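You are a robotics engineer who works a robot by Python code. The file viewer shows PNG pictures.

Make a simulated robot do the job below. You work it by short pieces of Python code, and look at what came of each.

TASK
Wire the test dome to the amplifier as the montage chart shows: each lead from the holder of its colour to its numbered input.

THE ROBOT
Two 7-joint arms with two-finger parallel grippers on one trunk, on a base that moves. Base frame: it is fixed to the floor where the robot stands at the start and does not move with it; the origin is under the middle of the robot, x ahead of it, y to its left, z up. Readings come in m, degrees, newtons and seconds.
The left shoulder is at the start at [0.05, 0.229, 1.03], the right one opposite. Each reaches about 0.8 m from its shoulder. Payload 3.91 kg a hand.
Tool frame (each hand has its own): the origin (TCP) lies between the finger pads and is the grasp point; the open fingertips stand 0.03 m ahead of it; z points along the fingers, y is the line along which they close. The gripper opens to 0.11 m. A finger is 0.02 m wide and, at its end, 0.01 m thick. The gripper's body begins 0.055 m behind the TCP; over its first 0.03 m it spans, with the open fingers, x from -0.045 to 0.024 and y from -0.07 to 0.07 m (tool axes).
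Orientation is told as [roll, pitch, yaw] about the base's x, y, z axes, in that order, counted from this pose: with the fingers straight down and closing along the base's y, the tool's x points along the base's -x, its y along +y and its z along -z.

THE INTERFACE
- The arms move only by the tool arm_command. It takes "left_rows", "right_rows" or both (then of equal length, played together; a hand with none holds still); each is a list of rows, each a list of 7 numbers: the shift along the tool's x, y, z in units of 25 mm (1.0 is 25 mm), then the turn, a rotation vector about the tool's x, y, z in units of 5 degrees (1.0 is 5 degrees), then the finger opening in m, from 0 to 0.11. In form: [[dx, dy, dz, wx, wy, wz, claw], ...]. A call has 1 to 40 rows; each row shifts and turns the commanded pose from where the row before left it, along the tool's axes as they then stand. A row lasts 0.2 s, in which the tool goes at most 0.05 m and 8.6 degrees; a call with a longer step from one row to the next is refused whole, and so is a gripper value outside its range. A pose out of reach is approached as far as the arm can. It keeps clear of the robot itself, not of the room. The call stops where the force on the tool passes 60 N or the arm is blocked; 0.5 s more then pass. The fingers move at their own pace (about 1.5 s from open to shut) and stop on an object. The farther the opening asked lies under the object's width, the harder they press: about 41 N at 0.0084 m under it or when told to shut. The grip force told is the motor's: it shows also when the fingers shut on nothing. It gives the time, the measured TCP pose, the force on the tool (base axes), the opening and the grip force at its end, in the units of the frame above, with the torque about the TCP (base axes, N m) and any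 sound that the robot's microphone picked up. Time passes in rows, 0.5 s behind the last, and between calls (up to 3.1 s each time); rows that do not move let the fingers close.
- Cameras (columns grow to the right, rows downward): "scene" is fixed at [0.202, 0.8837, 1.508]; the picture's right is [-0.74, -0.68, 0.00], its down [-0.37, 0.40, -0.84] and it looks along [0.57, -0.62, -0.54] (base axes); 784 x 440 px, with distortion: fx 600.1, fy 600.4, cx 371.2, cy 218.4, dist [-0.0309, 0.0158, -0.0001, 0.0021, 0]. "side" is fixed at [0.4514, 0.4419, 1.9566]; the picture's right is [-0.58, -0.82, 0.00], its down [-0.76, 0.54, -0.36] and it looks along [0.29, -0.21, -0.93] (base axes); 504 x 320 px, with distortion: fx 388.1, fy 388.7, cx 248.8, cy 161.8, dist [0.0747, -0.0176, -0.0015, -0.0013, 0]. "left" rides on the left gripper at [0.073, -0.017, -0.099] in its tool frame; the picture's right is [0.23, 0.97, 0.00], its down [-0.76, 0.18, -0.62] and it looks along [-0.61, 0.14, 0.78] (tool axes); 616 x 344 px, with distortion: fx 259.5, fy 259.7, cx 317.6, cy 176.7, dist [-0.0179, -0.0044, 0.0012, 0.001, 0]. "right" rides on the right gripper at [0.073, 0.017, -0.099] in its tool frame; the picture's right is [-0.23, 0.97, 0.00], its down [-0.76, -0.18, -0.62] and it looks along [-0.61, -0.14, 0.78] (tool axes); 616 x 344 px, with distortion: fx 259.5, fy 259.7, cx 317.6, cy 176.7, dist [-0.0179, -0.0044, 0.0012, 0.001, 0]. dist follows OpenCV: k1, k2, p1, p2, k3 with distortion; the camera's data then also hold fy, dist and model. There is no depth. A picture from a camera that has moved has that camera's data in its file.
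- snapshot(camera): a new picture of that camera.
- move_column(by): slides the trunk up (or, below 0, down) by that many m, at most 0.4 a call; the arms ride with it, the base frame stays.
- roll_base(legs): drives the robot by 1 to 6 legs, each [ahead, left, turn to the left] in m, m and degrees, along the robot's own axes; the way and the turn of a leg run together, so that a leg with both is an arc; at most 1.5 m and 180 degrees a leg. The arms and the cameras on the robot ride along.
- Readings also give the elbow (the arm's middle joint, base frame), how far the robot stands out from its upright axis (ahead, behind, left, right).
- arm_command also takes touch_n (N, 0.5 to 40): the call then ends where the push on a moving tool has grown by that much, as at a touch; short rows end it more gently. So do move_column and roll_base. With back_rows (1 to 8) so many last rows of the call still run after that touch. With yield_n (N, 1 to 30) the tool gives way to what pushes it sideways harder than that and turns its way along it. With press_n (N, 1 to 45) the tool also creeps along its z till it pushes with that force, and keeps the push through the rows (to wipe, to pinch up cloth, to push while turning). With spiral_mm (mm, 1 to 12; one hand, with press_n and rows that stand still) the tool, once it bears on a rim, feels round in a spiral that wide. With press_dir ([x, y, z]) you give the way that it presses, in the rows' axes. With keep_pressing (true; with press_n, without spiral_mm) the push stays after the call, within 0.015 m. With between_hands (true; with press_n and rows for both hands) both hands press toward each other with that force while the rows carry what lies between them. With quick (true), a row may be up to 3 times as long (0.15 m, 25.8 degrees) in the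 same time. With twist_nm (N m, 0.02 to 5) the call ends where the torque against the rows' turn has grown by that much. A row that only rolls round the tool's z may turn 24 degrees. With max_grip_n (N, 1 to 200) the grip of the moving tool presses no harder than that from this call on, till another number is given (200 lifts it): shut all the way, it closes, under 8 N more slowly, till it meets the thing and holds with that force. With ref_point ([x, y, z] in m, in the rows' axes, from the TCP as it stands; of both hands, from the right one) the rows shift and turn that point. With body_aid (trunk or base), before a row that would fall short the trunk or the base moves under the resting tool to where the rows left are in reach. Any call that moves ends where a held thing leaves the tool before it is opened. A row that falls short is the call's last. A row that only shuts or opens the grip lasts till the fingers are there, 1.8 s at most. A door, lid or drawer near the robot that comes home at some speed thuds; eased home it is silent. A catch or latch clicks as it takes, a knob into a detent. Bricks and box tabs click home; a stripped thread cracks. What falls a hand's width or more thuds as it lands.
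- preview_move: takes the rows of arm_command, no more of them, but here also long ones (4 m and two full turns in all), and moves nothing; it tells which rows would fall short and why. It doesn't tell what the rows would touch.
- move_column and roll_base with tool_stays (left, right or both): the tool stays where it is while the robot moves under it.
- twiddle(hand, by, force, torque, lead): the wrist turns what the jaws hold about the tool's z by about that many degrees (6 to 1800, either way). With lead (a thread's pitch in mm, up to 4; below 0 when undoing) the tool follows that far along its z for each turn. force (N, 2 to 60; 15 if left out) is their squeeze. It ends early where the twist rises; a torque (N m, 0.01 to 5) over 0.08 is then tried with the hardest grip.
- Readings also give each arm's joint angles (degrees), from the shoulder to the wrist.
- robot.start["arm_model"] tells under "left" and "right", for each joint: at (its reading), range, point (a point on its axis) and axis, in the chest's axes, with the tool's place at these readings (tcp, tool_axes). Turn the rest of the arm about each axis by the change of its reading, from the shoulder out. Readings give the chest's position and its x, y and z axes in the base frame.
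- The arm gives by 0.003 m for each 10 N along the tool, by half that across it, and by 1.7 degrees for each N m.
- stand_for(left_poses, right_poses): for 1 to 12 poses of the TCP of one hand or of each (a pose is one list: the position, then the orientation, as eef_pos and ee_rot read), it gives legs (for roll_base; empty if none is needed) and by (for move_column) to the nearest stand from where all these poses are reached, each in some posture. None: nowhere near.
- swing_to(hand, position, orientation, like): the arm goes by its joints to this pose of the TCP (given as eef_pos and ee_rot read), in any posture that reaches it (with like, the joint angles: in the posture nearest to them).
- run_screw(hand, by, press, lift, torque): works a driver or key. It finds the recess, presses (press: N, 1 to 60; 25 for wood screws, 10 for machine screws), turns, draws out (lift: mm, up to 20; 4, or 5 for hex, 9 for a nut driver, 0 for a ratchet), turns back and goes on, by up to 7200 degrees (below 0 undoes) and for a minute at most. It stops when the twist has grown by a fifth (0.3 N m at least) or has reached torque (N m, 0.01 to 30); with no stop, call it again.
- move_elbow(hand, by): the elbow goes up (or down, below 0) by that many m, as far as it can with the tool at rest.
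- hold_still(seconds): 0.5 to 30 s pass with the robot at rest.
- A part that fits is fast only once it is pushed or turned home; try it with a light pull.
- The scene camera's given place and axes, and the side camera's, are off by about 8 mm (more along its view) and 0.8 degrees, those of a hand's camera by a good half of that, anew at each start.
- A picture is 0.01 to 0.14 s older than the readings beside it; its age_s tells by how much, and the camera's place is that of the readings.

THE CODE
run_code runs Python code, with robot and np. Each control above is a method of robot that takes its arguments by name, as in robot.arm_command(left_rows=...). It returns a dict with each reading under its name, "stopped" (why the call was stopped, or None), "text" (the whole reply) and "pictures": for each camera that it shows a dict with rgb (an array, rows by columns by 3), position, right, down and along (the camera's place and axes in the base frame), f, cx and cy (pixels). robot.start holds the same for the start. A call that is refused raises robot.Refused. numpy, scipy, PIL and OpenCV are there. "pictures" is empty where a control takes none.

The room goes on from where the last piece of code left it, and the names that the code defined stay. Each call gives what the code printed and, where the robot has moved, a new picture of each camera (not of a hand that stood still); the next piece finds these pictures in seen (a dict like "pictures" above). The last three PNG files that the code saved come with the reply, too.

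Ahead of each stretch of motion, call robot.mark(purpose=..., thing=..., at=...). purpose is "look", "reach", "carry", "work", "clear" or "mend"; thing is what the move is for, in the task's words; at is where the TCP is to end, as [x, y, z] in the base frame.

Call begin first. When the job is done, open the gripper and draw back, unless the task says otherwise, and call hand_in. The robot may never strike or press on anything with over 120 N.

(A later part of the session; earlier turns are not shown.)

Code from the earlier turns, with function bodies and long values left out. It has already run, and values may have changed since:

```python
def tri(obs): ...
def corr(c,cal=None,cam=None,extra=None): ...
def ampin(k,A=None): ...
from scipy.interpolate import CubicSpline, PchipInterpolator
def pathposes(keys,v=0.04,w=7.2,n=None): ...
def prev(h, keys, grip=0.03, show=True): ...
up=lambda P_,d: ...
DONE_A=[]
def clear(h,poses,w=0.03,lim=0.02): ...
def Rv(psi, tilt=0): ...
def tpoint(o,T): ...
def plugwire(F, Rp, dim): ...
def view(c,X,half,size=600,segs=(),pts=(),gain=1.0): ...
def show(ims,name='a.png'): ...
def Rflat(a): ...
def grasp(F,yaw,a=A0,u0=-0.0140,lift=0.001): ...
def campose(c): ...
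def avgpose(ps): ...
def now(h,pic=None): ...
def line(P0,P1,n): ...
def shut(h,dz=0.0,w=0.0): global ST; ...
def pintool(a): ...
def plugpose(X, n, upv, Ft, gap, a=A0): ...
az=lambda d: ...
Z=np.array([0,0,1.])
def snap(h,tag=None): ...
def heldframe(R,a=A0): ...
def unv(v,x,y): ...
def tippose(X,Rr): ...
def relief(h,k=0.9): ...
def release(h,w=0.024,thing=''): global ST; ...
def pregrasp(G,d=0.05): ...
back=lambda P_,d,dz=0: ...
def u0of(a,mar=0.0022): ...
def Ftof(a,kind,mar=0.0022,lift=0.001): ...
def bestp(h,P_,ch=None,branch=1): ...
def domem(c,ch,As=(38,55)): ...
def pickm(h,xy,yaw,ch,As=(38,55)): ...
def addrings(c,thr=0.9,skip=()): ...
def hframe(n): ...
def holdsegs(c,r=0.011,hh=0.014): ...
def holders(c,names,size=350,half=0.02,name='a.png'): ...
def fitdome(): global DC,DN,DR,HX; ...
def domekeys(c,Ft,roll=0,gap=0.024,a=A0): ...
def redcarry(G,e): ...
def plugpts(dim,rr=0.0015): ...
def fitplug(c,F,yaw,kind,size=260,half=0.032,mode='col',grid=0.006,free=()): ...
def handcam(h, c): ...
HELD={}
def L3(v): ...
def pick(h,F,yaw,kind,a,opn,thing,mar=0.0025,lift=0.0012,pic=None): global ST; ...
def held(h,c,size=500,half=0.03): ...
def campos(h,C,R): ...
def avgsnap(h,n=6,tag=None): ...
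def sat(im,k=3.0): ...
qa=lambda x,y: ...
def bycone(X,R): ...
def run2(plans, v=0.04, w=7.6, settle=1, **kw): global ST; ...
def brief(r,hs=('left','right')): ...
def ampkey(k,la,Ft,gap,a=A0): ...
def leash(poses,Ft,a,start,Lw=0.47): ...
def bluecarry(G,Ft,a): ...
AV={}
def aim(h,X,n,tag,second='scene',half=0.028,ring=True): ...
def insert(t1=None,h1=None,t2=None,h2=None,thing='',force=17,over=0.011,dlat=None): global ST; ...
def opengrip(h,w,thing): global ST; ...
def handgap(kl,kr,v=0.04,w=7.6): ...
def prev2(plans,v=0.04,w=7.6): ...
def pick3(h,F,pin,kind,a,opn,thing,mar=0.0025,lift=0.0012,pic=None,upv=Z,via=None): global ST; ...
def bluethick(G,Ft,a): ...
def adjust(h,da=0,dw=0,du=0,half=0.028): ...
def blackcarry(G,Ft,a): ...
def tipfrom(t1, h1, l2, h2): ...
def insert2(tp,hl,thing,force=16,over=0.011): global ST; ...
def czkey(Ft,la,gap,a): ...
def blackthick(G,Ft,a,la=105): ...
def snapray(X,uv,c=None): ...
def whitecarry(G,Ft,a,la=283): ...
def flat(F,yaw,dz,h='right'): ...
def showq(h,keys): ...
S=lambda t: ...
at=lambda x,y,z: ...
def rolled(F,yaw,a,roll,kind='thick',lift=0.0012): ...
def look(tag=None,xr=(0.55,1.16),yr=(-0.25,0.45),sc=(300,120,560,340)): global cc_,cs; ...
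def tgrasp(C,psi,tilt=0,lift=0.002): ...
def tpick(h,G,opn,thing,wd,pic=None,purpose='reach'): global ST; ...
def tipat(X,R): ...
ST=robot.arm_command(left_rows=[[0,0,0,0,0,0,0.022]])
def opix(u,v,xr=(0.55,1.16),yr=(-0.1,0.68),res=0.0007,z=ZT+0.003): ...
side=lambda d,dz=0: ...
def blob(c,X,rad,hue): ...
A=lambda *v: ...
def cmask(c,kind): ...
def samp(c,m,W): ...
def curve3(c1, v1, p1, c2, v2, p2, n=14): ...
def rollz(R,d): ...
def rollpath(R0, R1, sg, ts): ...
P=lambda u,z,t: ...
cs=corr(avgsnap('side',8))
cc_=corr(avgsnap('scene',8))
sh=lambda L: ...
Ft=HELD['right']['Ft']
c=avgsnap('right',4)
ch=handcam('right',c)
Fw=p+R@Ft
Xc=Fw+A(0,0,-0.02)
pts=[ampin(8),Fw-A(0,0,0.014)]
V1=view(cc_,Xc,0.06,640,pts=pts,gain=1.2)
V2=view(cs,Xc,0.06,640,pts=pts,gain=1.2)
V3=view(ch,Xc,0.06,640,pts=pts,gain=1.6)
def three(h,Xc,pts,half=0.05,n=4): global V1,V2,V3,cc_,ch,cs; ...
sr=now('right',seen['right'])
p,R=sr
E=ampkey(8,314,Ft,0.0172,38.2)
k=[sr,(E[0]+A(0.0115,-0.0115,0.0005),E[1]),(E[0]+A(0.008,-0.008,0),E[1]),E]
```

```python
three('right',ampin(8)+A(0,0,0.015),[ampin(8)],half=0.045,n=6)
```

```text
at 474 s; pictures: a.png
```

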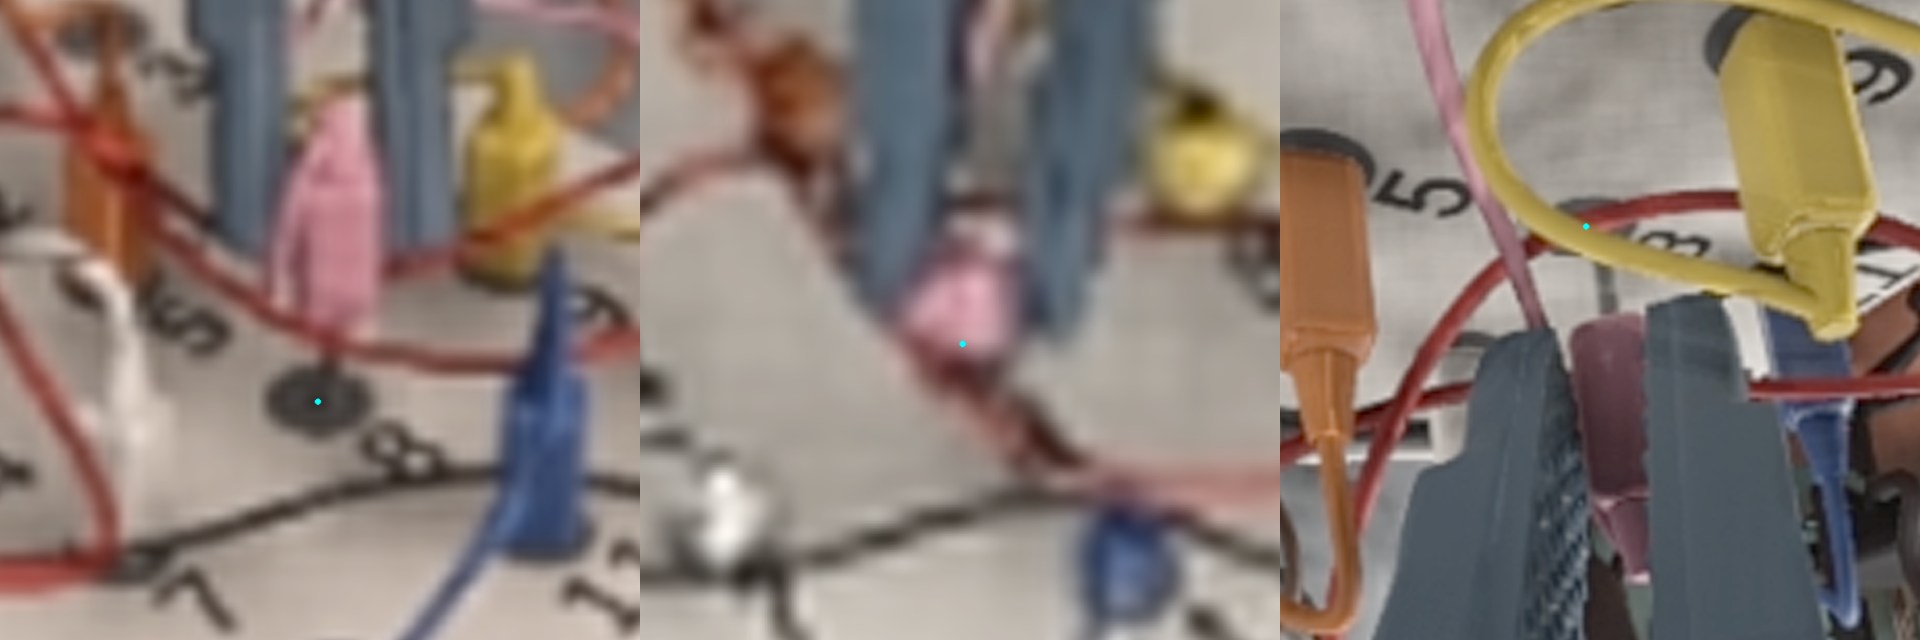

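```python
s3=lambda L:[(x-1280,y) for x,y in L]
def near(c1,v1,p1,c2,v2,p2):
    out=[]
    p2=np.array(p2,float);s=np.r_[0,np.cumsum(np.linalg.norm(np.diff(p2,axis=0),axis=1))];P2=PchipInterpolator(s,p2)(np.linspace(0,s[-1],200))
    for p in p1:
        r=[tri([(c1,unv(v1,*p)),(c2,unv(v2,*q))]) for q in P2];X,e=min(r,key=lambda t:t[1][0]);out.append(np.r_[(X-ampin(8))*1e3,e[0]*2e3])
    return np.array(out).round(1)
print('strand1',near(cc_,V1,[(200,262),(260,310),(330,345),(400,358),(480,362)],ch,V3,s3([(1340,420),(1420,400),(1470,392),(1600,387),(1760,388),(1900,385)])))
print('strand1 side',near(cc_,V1,[(200,262),(260,310),(330,345),(400,358),(480,362)],cs,V2,[(x-640,y) for x,y in [(800,180),(850,270),(905,340),(960,395),(1020,450),(1100,485),(1200,490)]]))
print('strand2',near(cc_,V1,[(200,215),(400,270),(460,250)],ch,V3,s3([(1400,400),(1450,315),(1520,255),(1590,218),(1660,202),(1735,198),(1880,222)])))
print('pink',tri([(cc_,unv(V1,280,300)),(ch,unv(V3,1535-1280,325))])[0]-ampin(8))
p,R=now('right',seen['right']);print('front face',(p+R@Ft-ampin(8))*1e3)
```

```text
strand1 [[ 14.2   9.5  23.3   0.2]
 [  2.7   9.9  21.4   0. ]
 [ -8.8   8.2  20.7   0. ]
 [-18.1   4.4  21.4   0.1]
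 [-27.8  -1.2  22.8   0. ]]
strand1 side [[ 14.3   9.4  23.1   0.1]
 [  3.8   8.7  20.    0.1]
 [ -7.7   6.9  19.2   0.1]
 [-18.9   5.3  22.4   0.1]
 [-29.5   0.8  25.1   0.1]]
strand2 [[ 24.5  -1.9  19.2   0.1]
 [  2.9 -21.1   9.5   0.1]
 [ -2.3 -28.   12.    0.2]]
pink [0.0078 0.0019 0.0156]
front face [-0.6923 -1.2995 16.2748]
at 474 s; pictures: none, as the robot has not moved
```

```python
tp=AV['tip']+0.0009*az(314)-0.0003*az(44);hl=ampin(8)
print(insert2(tp,hl,'slim plug of the pink lead into input 8'))
```

```text
shift [0.3 2.3 0. ] gap 2.3
t 478.0 stop: stopped in row 17 (right hand): the force on the tool changed by as much as was asked; the heard: snap
  right [0.6751, 0.3119, 0.9261] F [0.0, -2.6, 3.5] w 0.0104 q [65, -1, -86, 72, 95, -60, -53]
depth 14.1 side [-0.2  0.4  0. ]
snap
at 478 s; pictures: scene, right, side, a.png
```

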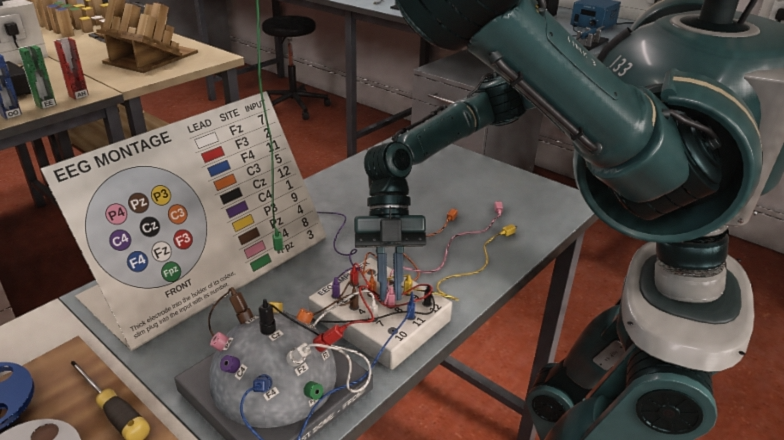

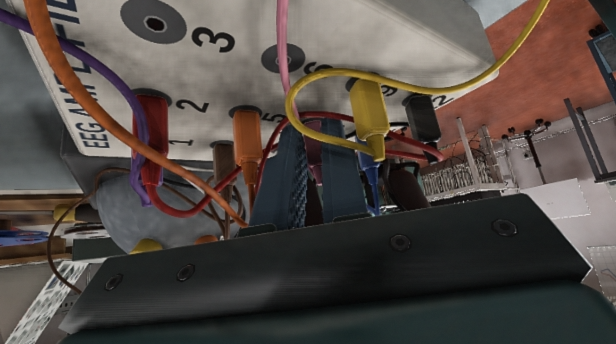

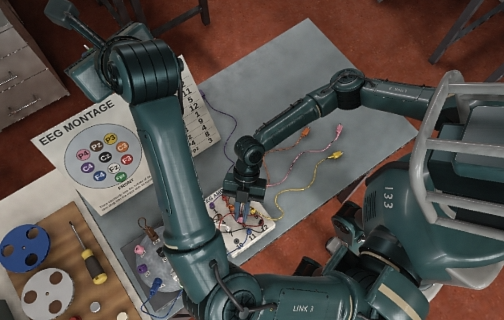

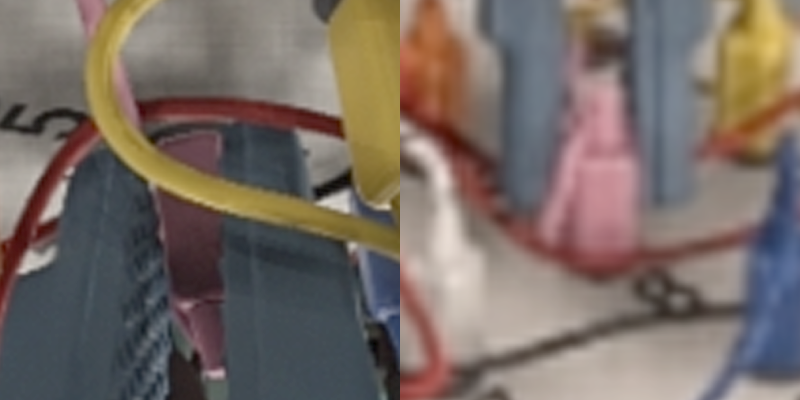

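```python
DONE_A.append(8)
sr=now('right',snap('right'));b=back(sr,0.05,0.02)
Cw=A(0.983,0.163);G=tgrasp(Cw,40,35,0.0015);PG=up(G,0.05)
k=[sr,b,(A(0.78,0.20,1.04),Rv(335,-15)),(A(0.90,0.12,1.0),Rv(15,18)),PG]
showq('right',k+[G]);ok=prev('right',k+[G],0.016);print(clear('right',pathposes(k[1:]+[G]),0.025,0.04))
if ok:
    opengrip('right',0.0155,'slim plug of the pink lead')
    sr=now('right',snap('right'));b=back(sr,0.05,0.02);k[0]=sr;k[1]=b
    run2({'right':(k[:2],0.0155)},v=0.018,settle=0)
    robot.mark(purpose='reach',thing='purple wire',at=L3(G[0]))
    run2({'right':(k[1:],((0,1),(0.0155,0.028)))},v=0.04,settle=2)
    look(sc=(300,140,560,360))
    c=avgsnap('right',3);seen['right']=c;ch=handcam('right',c)
    Xc=np.r_[Cw,0.853];V2=view(cs,Xc,0.06,600,pts=[Xc]);V3=view(ch,Xc,0.06,600,pts=[Xc],gain=1.3);show([V2,V3])
```

```text
[0.676 0.312 0.927] 21 [ 70.  -2. -93.  72. 103. -56. -54.]
[0.698 0.29  0.986] 27 [ 78.   4. -92.  78. 109. -59. -53.]
[0.78 0.2  1.04] 31 [ 94.   8. -97.  78. 110. -80. -72.]
[0.9  0.12 1.  ] 43 [  94.   21. -104.   88.   77.  -71. -108.]
[0.97  0.152 0.932] 39 [  84.   20. -108.   76.   62.  -42. -131.]
[0.97  0.152 0.882] 39 [  78.   18. -108.   70.   58.  -38. -131.]
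rows 21 | own: margin 26 step 7 end [  77.   18. -107.   70.   57.  -39. -132.] | every row is in reach
tip-table 1@18 fing-table 23@18 tip-chart 36@16 fing-chart 39@17 tip-aplug 39@0
t 478.7 stop:  heard: None
  right [0.6755, 0.3117, 0.9273] F [-1.5, -0.9, 0.3] w 0.0153 q [65, -1, -86, 72, 95, -60, -53]
t 480.3 stop:  heard: None
  right [0.6984, 0.2905, 0.9873] F [-0.2, 0.2, -0.8] w 0.016 q [70, 3, -82, 78, 98, -66, -50]
right off [1.1 0.  0.3] 0.1 rows 6
t 484.2 stop:  heard: None
  right [0.9696, 0.1519, 0.9352] F [-0.7, 0.3, -0.1] w 0.0277 q [79, 21, -100, 76, 58, -47, -134]
right off [-0.2 -0.   3.6] 0.19 rows 19
at 484 s; pictures: scene, right, side, o.png, s.png, a.png
```

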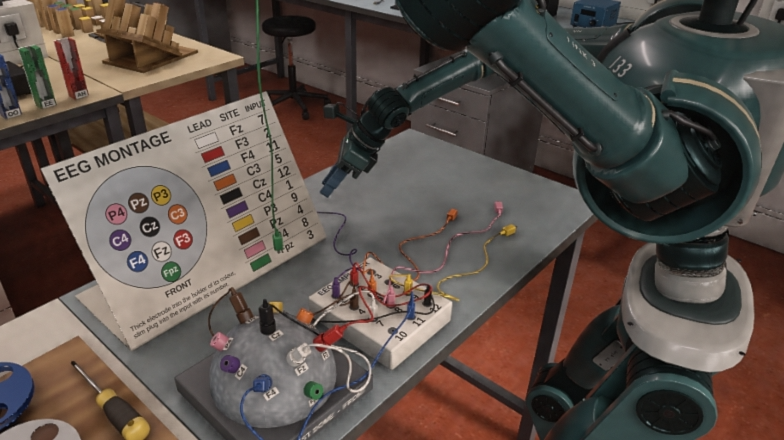

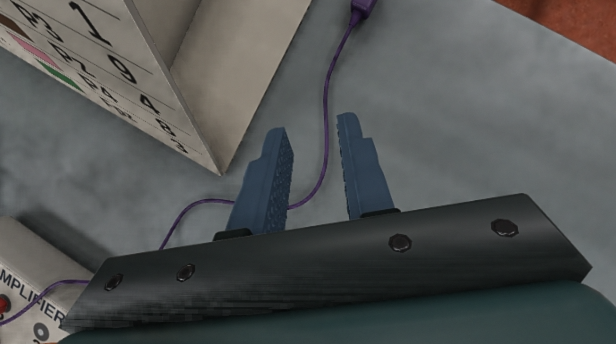

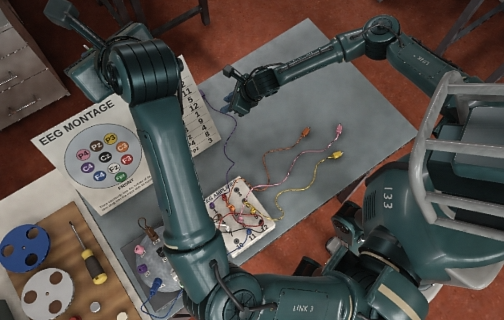

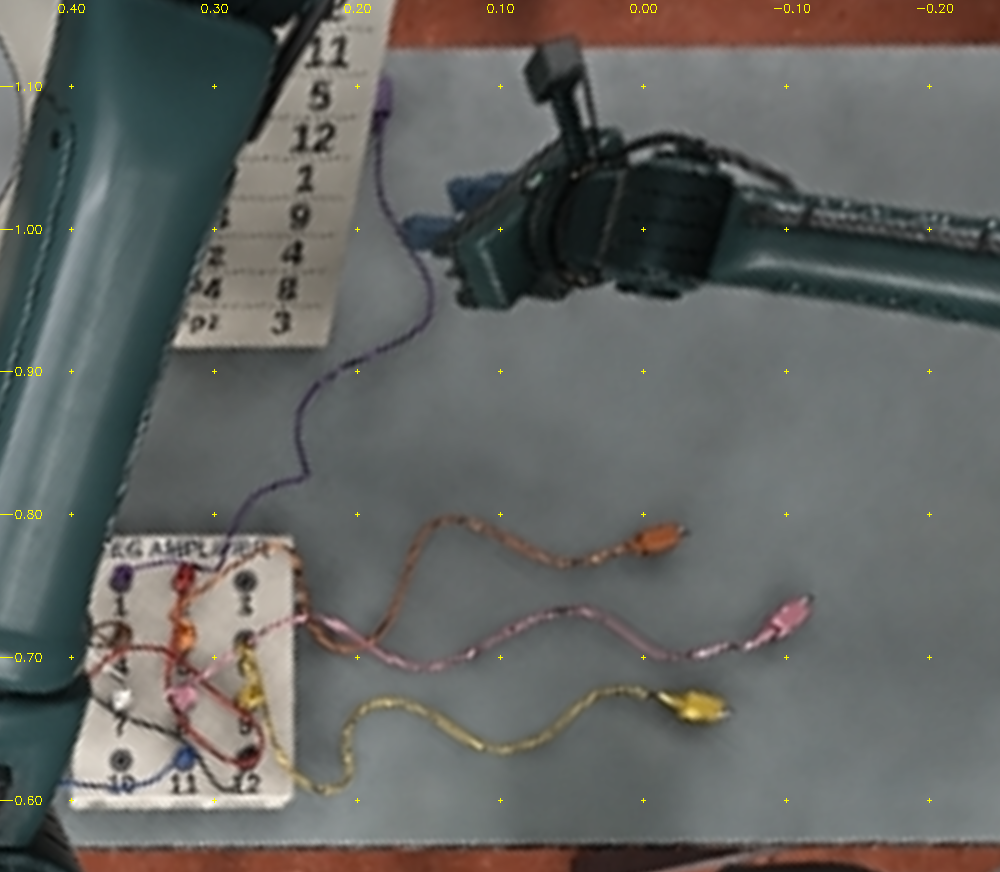

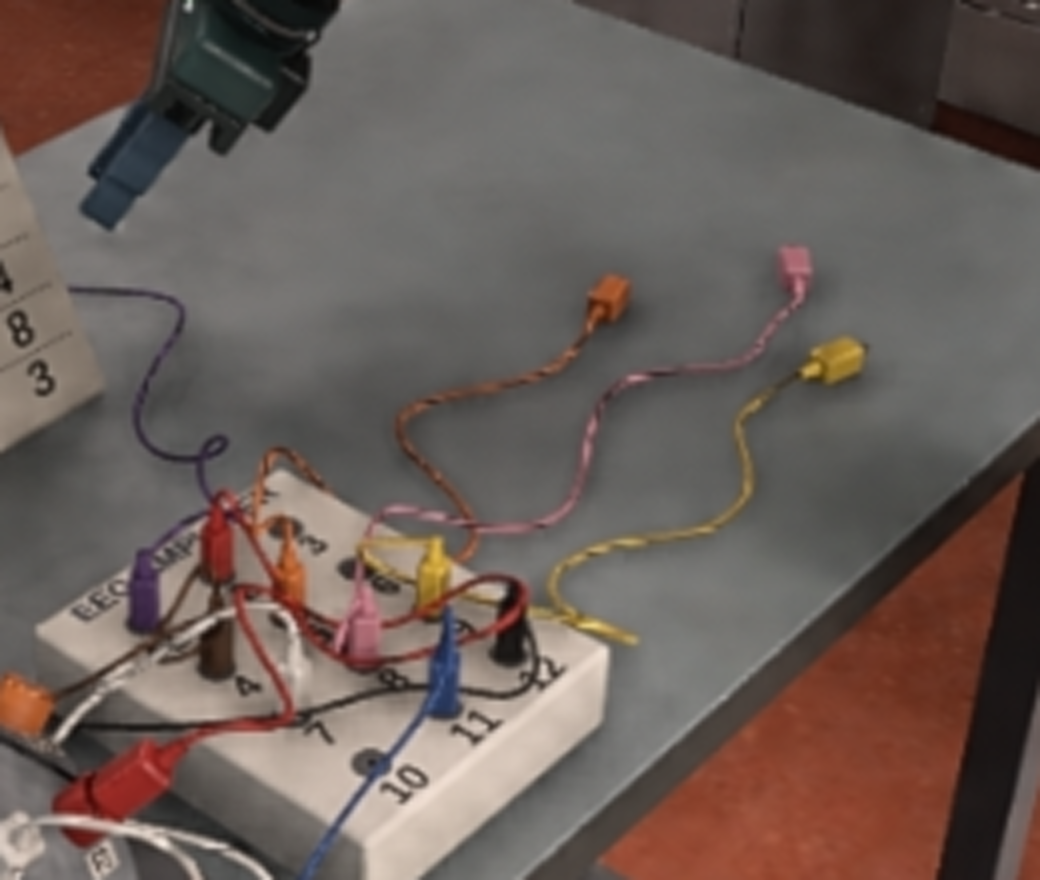

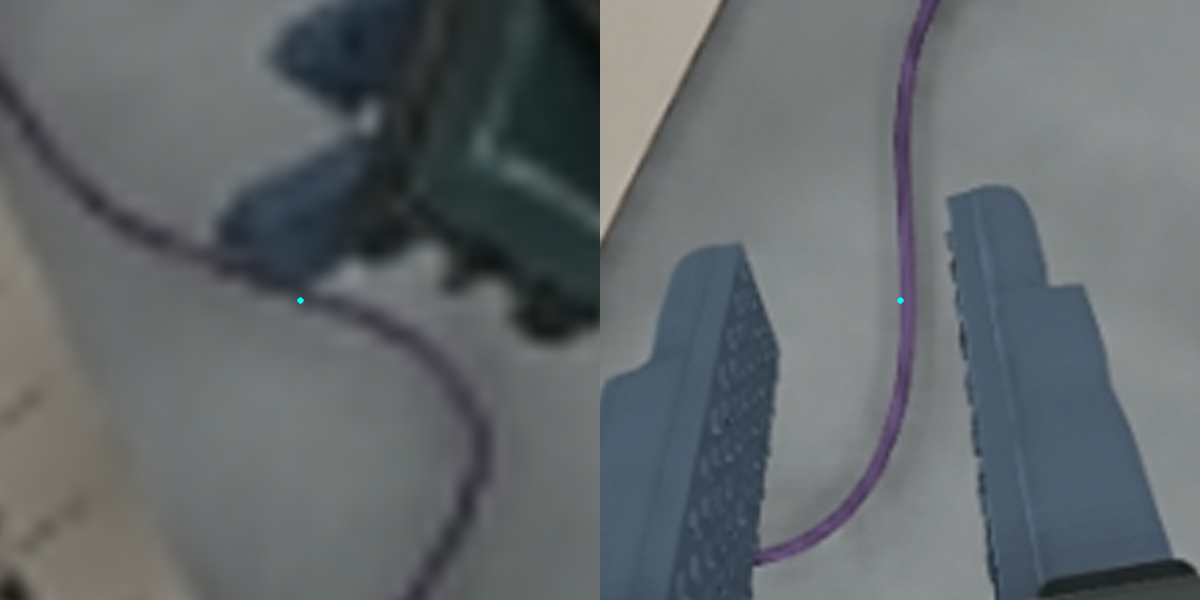

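```python
G=tgrasp(A(0.984,0.1625),32,24,0.0008)
print(clear('right',[G],0.028,0.04))
ok=tpick('right',G,0.024,'purple wire',0.0025,pic=c);print(ok)
if not ST['stopped'] and ST['right_width']>0.0008:
    s=now('right',snap('right'))
    k=[s,(s[0]+A(-0.012,-0.02,0.006),s[1]),(s[0]+A(-0.05,-0.06,0.008),s[1]),(s[0]+A(-0.088,-0.088,0.003),s[1])]
    robot.mark(purpose='carry',thing='purple lead, away from the chart',at=L3(k[-1][0]))
    run2({'right':(k,0.0)},v=0.012,settle=2)
look(sc=(300,140,560,360))
```

```text
tip-table 1@0 fing-table 26@0 body-chart 31@0 fing-chart 35@0 cam-chart 35@0 tip-chart 39@0
clear: tip-table 1@6
t 486.5 stop:  heard: None
  right [0.9746, 0.1537, 0.8815] F [0.5, -0.4, 4.5] w 0.0004 q [76, 11, -101, 59, 68, -52, -138]
False
at 487 s; pictures: scene, right, side, o.png, s.png
```

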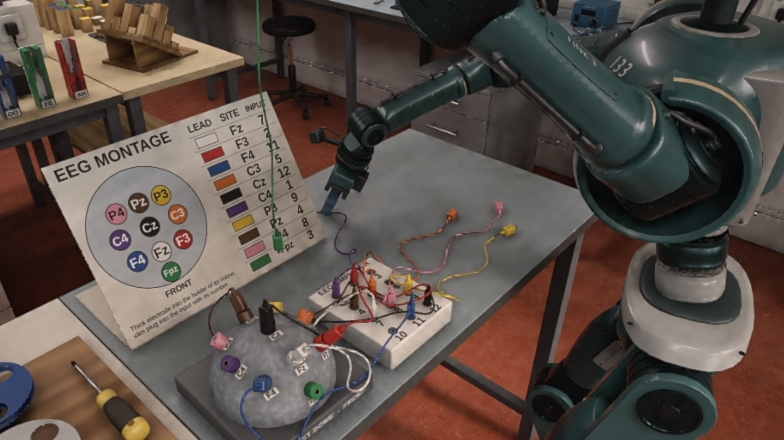

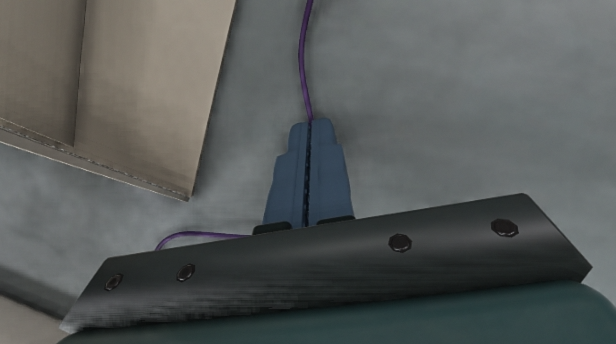

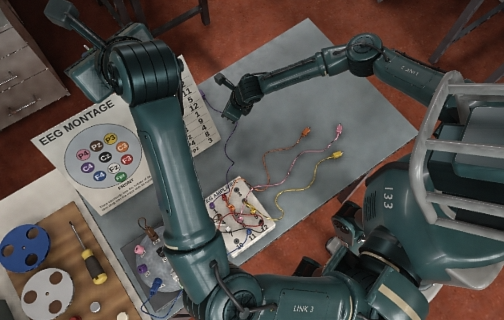

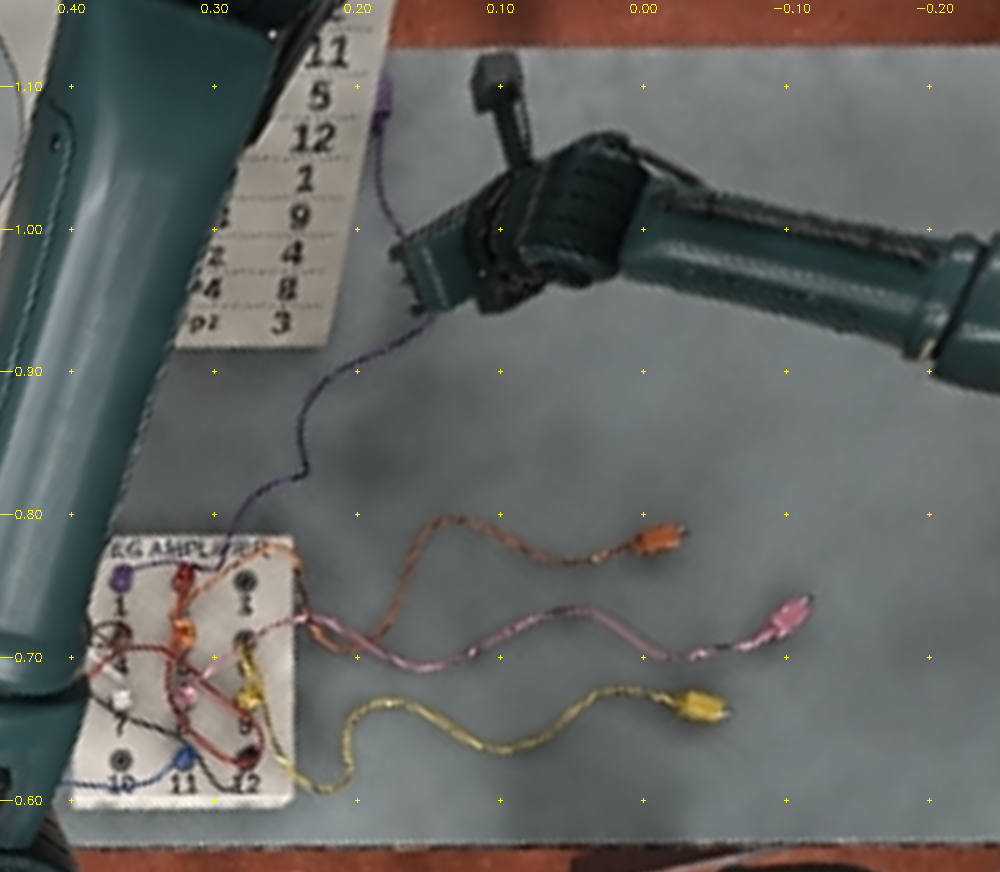

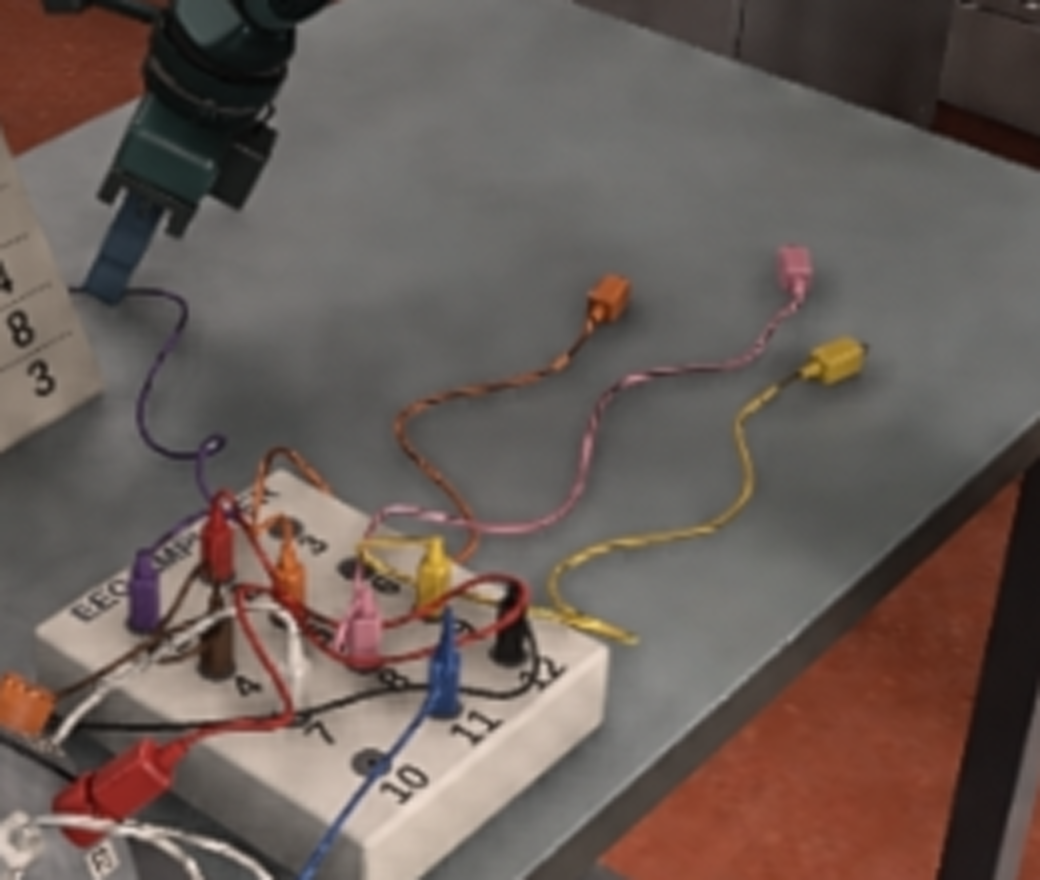

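```python
s=now('right',snap('right'))
k=[s,(s[0]+A(-0.004,-0.008,0.007),s[1]),(s[0]+A(-0.045,-0.058,0.010),s[1]),(s[0]+A(-0.085,-0.088,0.005),s[1])]
robot.mark(purpose='carry',thing='purple lead, away from the chart',at=L3(k[-1][0]))
run2({'right':(k,0.0)},v=0.012,settle=2)
look(sc=(300,140,560,360))
```

```text
t 489.6 stop:  heard: None
  right [0.8892, 0.066, 0.8852] F [-1.2, -0.9, 0.1] w 0.0004 q [78, 32, -105, 96, 54, -56, -118]
right off [-0.3 -0.8 -1.4] 0.11 rows 15
at 490 s; pictures: scene, right, side, o.png, s.png
```

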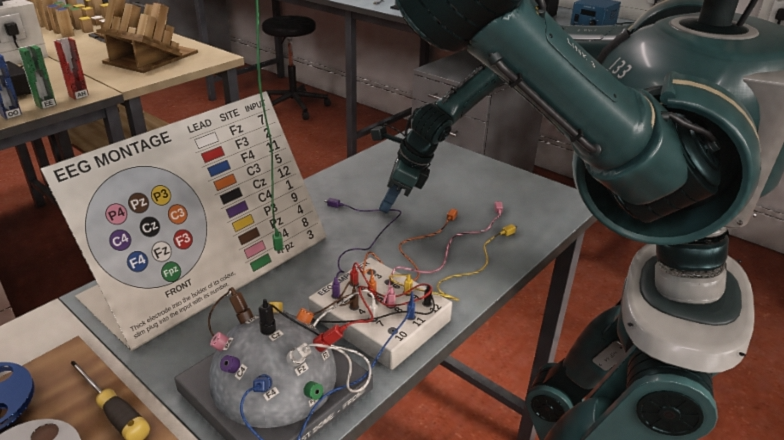

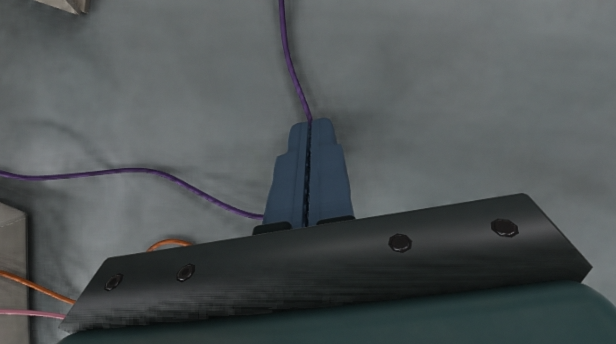

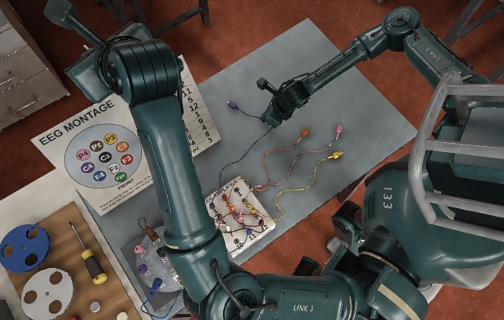

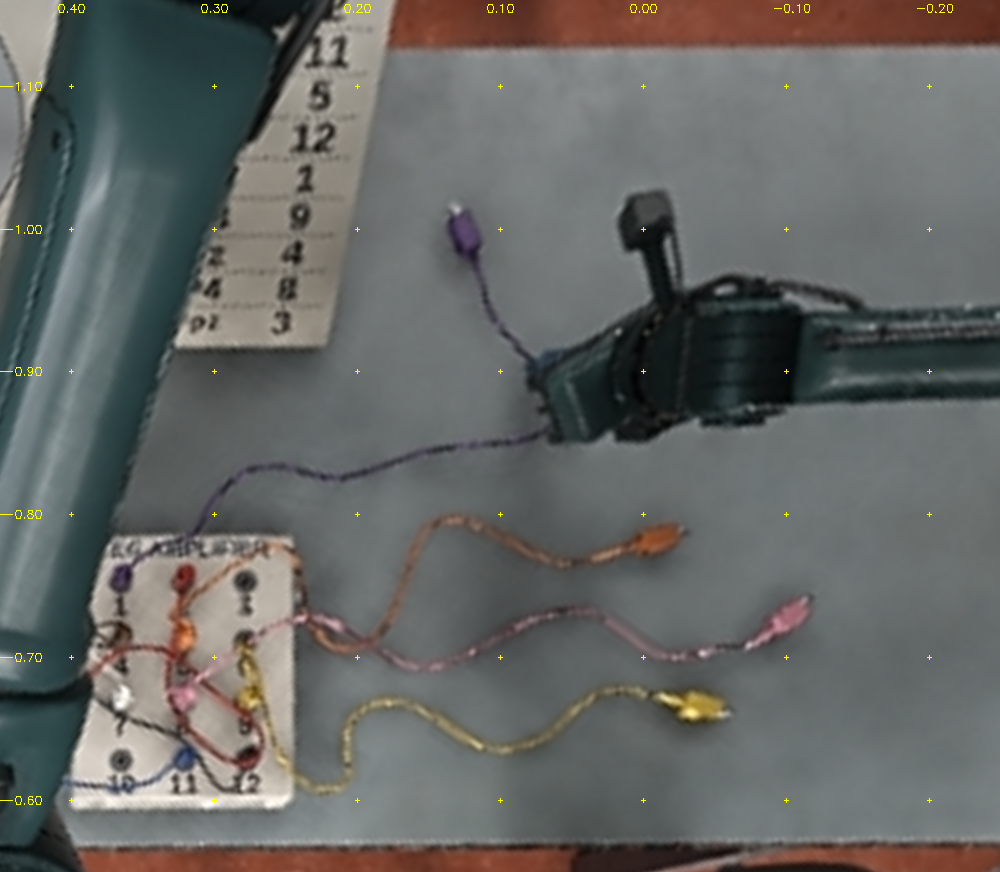

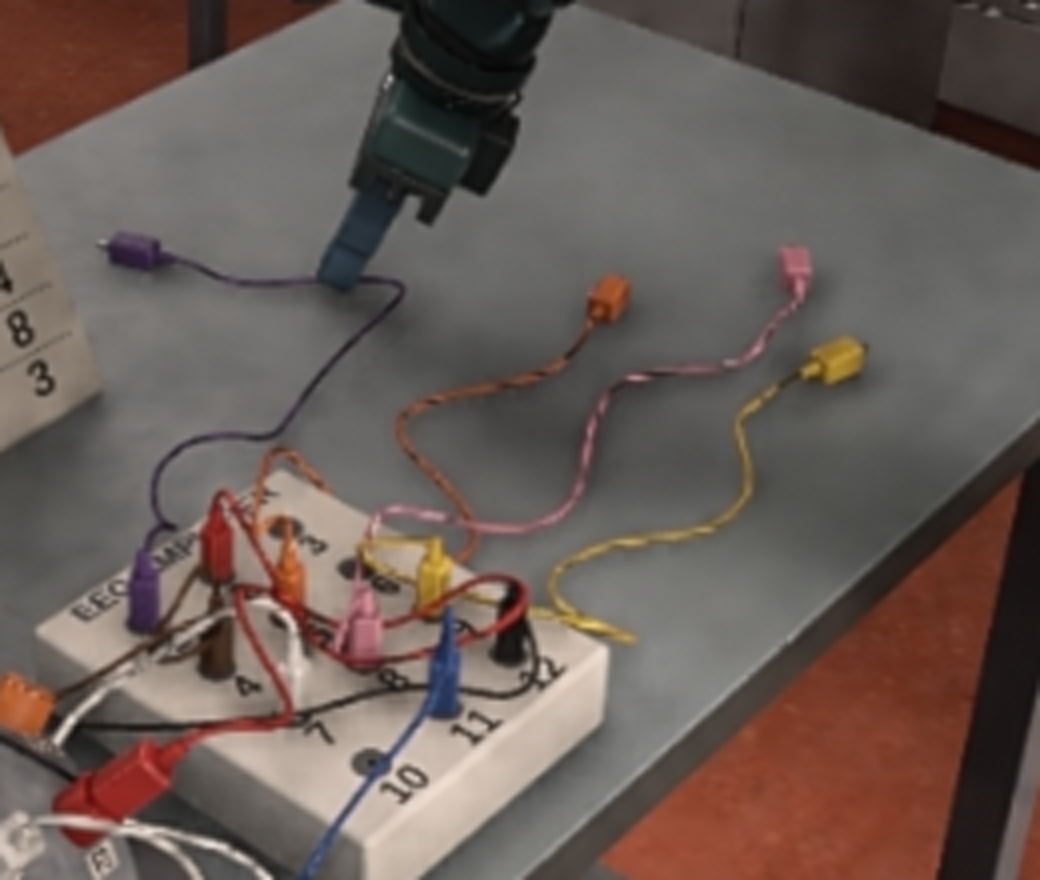

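```python
HL=HELD['left'];print(HL['Ft'],HL['a'])
for la in range(0,360,20):
    E=ampkey(3,la,HL['Ft'],0.0,HL['a'])
    r=[bestp('left',E,None,b) for b in (1,-1)]
    print(la,[(round(m),None if q is None else q.round().astype(int).tolist()) for m,q in r],clear('left',[E],0.0103,0.008))
print(ST['left_joint angles'])
```

```text
[0.0048 0.     0.0396] 39.93512297111303
0 [(18, [91, 9, -129, 56, -50, 96, 21]), (15, [88, 11, -122, 56, 124, -99, -157])] tip-amp 4@0
20 [(22, [90, 16, -125, 58, -45, 93, 35]), (22, [90, 16, -125, 58, 135, -93, -145])] tip-amp 4@0
40 [(28, [86, 26, -114, 65, -48, 87, 53]), (28, [86, 26, -114, 65, 132, -87, -127])] tip-amp 4@0 fing-aplug 4@0
60 [(38, [84, 37, -109, 75, -48, 77, 69]), (35, [78, 38, -100, 75, 126, -80, -108])] fing-aplug -6@0 tip-aplug 1@0 tip-amp 4@0
80 [(46, [72, 47, -92, 86, -59, 69, 91]), (43, [72, 47, -92, 86, 121, -69, -89])] fing-aplug -4@0 tip-amp 4@0 tip-aplug 4@0
100 [(46, [52, 54, -67, 98, -77, 64, 115]), (46, [52, 54, -67, 98, 103, -64, -65])] fing-aplug -4@0 tip-amp 4@0 tip-aplug 4@0
120 [(34, [18, 41, -24, 110, -106, 76, 137]), (34, [18, 41, -24, 110, 74, -76, -43])] fing-aplug -6@0 tip-aplug 1@0 tip-amp 4@0
140 [(13, [99, 56, -134, 120, -126, 18, -153]), (24, [14, 47, -29, 120, 59, -64, -16])] fing-aplug 4@0 tip-amp 4@0
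160 [(17, [24, 54, -49, 127, -143, 58, -155]), (17, [11, 44, -32, 127, 37, -67, 13])] fing-aplug 3@0 tip-amp 4@0
180 [(4, [58, 54, -91, 130, -160, 66, -107]), (14, [20, 44, -47, 130, 17, -76, 46])] tip-amp 4@0
200 [(12, [97, 31, -133, 129, -152, 74, -56]), (15, [32, 39, -63, 129, 9, -92, 72])] tip-amp 4@0
220 [(21, [88, 27, -120, 123, -142, 91, -48]), (21, [88, 27, -120, 123, 38, -91, 132])] tip-amp 4@0
240 [(21, [91, 17, -122, 113, -125, 94, -31]), (21, [91, 17, -122, 113, 55, -94, 149])] tip-amp 4@0
260 [(22, [95, 9, -125, 102, -108, 93, -20]), (14, [90, 12, -119, 102, 68, -99, 158])] tip-amp 4@0
280 [(19, [93, 7, -123, 90, -96, 96, -12]), (6, [84, 11, -111, 90, 74, -107, 166])] tip-amp 4@0
300 [(18, [96, 2, -129, 78, -79, 94, -6]), (1, [105, -8, -146, 78, 119, -80, 169])] tip-amp 4@0
320 [(17, [94, 2, -130, 68, -67, 95, 1]), (-1, None)] tip-amp 4@0
340 [(16, [90, 6, -126, 60, -62, 99, 11]), (6, [84, 9, -112, 60, 106, -106, -166])] tip-amp 4@0
[135.9, 32.8, -93.3, 61.4, -86.5, 79.8, 24.4]
at 490 s; pictures: none, as the robot has not moved
```

```python
sl=now('left',snap('left'));sr=now('right',snap('right'))
PR=(A(0.90,-0.36,1.08),Rv(0,30))
kr=[sr,up(sr,0.04),(A(0.90,-0.08,1.02),Rv(20,26)),PR]
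kl=[sl,(A(0.875,0.28,1.49),Rv(0,50)),(A(0.885,0.10,1.475),Rv(340,45)),(A(0.885,-0.055,1.45),Rv(320,42))]
k3=[kl[-1],(A(0.885,-0.06,1.385),Rv(320,42))]
E=ampkey(3,240,HL['Ft'],0.05,HL['a']);E=(E[0]+0.06*az(255),E[1])
k4=[k3[-1],(A(0.845,0.07,1.35),Rv(300,25)),(A(0.80,0.17,1.29),Rv(280,0)),(A(0.75,0.20,1.15),Rv(255,-25)),E]
showq('left',kl+k3[1:]+k4[1:]);showq('right',kr)
prev('left',kl+k3[1:]+k4[1:],0.0);prev2({'left':kl,'right':kr});print(handgap(kl,kr))
```

```text
[0.864 0.421 1.489] 34 [136.  33. -94.  62. -86.  79.  24.]
[0.875 0.28  1.49 ] 33 [134.  22. -85.  64. -86.  82.  30.]
[0.885 0.1   1.475] 24 [138.   1. -93.  50. -64.  75.  20.]
[ 0.885 -0.055  1.45 ] -1 None
[ 0.885 -0.06   1.385] 7 [131. -16. -92.  44. -59.  67.   9.]
[0.845 0.07  1.35 ] 25 [126.   2. -90.  57. -52.  85. -15.]
[0.8  0.17 1.29] 23 [ 142.    4. -124.   70.  -33.   90.  -47.]
[0.75 0.2  1.15] 29 [ 131.    9. -117.  102.  -68.   86.  -42.]
[0.715 0.208 0.978] 23 [ 106.    3. -124.  116. -107.   90.  -22.]
[0.889 0.067 0.886] 48 [  71.   34.  -96.   96.   52.  -61. -123.]
[0.889 0.067 0.926] 44 [  76.   35.  -96.  100.   56.  -65. -123.]
[ 0.9  -0.08  1.02] 27 [  99.   60. -108.  117.   67.  -64. -121.]
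[ 0.9  -0.36  1.08] -1 None
rows 34 | own: none at 12 | left hand would fall short: row 13 (row 13: the arm would meet the robot's body; short by 0.036 m and 6.0 degrees; another posture of the arm reaches the last pose; with body_aid the robot looks for a place from which the rows are in reach)
left hand would fall short: row 14, 15 (row 14: the arm would meet the robot's body; short by 0.023 m and 3.0 degrees; the last pose is in reach with the trunk moved by 0.05 m; with body_aid the robot looks for a place from which the rows are in reach)
0.273425261233228
at 490 s; pictures: scene, side
```

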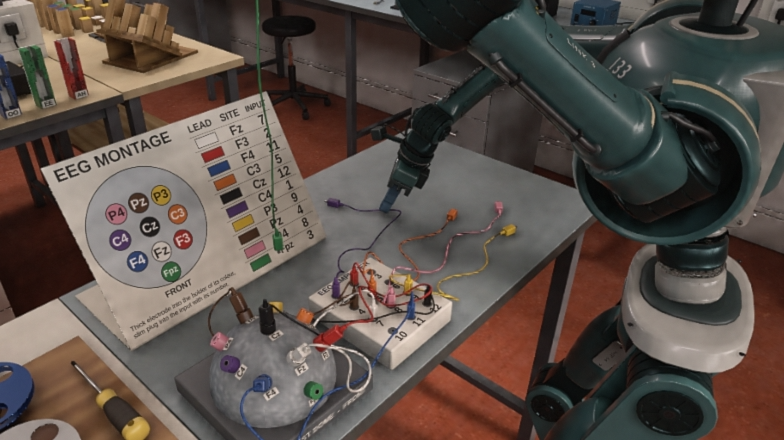

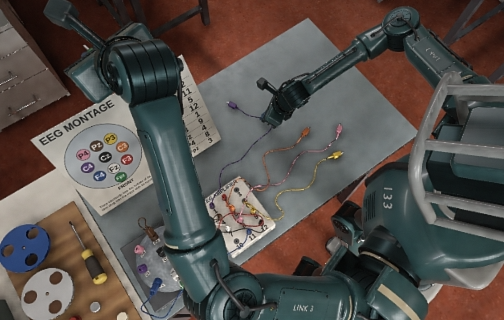

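```python
for P_ in [A(0.885,-0.05,1.42),A(0.885,-0.05,1.37)]:
    print(P_)
    for psi in (290,310,330,350):
        print(psi,[(t,round(bestp('left',(P_,Rv(psi,t)),None,1)[0])) for t in (40,55,70,85)])
for P_ in [A(0.95,-0.25,1.05),A(1.0,-0.28,1.1),A(0.95,-0.33,1.0),A(1.02,-0.22,1.05)]:
    print(P_,[(psi,t,round(bestp('right',(P_,Rv(psi,t)),None,-1)[0])) for psi,t in ((20,25),(0,30),(340,30),(20,10))])
```

```text
[ 0.885 -0.05   1.42 ]
290 [(40, -1), (55, 12), (70, 22), (85, 27)]
310 [(40, -1), (55, 17), (70, 24), (85, 29)]
330 [(40, 1), (55, 14), (70, 21), (85, 24)]
350 [(40, -1), (55, 7), (70, 12), (85, 15)]
[ 0.885 -0.05   1.37 ]
290 [(40, 3), (55, 17), (70, 25), (85, 29)]
310 [(40, 9), (55, 20), (70, 27), (85, 30)]
330 [(40, 8), (55, 17), (70, 22), (85, 20)]
350 [(40, 2), (55, 10), (70, 14), (85, 15)]
[ 0.95 -0.25  1.05] [(20, 25, 13), (0, 30, 34), (340, 30, 35), (20, 10, 9)]
[ 1.   -0.28  1.1 ] [(20, 25, 3), (0, 30, 31), (340, 30, 38), (20, 10, -1)]
[ 0.95 -0.33  1.  ] [(20, 25, 4), (0, 30, 26), (340, 30, 40), (20, 10, 3)]
[ 1.02 -0.22  1.05] [(20, 25, 10), (0, 30, 39), (340, 30, 43), (20, 10, 3)]
at 490 s; pictures: none, as the robot has not moved
```

```python
PR=(A(1.0,-0.29,1.08),Rv(345,30))
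kr=[sr,up(sr,0.04),(A(0.94,-0.09,1.02),Rv(10,28)),PR]
kl=[sl,(A(0.875,0.28,1.48),Rv(355,56)),(A(0.885,0.10,1.45),Rv(332,64)),(A(0.885,-0.055,1.425),Rv(315,68))]
k3=[kl[-1],(A(0.885,-0.058,1.368),Rv(315,68))]
k4=[k3[-1],(A(0.85,0.07,1.335),Rv(300,42)),(A(0.805,0.17,1.275),Rv(280,8)),(A(0.755,0.20,1.14),Rv(255,-25)),E]
showq('left',kl+k3[1:]+k4[1:])
ok=prev('left',kl+k3[1:]+k4[1:],0.0) and prev2({'left':kl,'right':kr});print(handgap(kl,kr))
if ok:
    opengrip('right',0.02,'purple wire')
    robot.mark(purpose='carry',thing='green lead',at=L3(k3[-1][0]))
    kr[0]=now('right',snap('right'))
    run2({'left':(kl,0.0),'right':(kr,0.02)},v=0.02,settle=2)
    look(sc=(300,60,560,340))
```

```text
[0.864 0.421 1.489] 34 [136.  33. -94.  62. -86.  79.  24.]
[0.875 0.28  1.48 ] 38 [129.  27. -80.  73. -91.  77.  31.]
[0.885 0.1   1.45 ] 40 [126.  17. -82.  79. -87.  55.  31.]
[ 0.885 -0.055  1.425] 22 [128.  -1. -90.  69. -73.  36.  21.]
[ 0.885 -0.058  1.368] 24 [120.   1. -87.  78. -91.  36.  32.]
[0.85  0.07  1.335] 37 [123.  14. -91.  75. -52.  63. -12.]
[0.805 0.17  1.275] 29 [ 135.   12. -114.   74.  -39.   86.  -43.]
[0.755 0.2   1.14 ] 29 [ 130.    8. -118.  102.  -70.   85.  -41.]
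[0.715 0.208 0.978] 23 [ 106.    3. -124.  116. -107.   90.  -22.]
rows 36 | own: margin 21 step 12 end [ 105.    4. -123.  116. -107.   91.  -23.] | every row is in reach
every row is in reach
0.17236307103711318
t 490.2 stop:  heard: None
  right [0.8892, 0.066, 0.8851] F [0.4, -0.6, -0.4] w 0.0199 q [78, 32, -105, 96, 54, -56, -118]
t 496.2 stop:  heard: None
  left [0.8847, -0.0551, 1.4268] F [0.7, -0.9, -0.1] w 0.0106 q [121, -1, -79, 68, -85, 43, 23]
  right [0.998, -0.2906, 1.0786] F [0.3, 0.6, -0.5] w 0.0199 q [96, 74, -95, 95, 67, -72, -124]
left off [-0.3 -0.1  1.8] 0.33 rows 29
right off [-2.  -0.6 -1.4] 0.26 rows 29
at 499 s; pictures: scene, right, left, side, o.png, s.png
```

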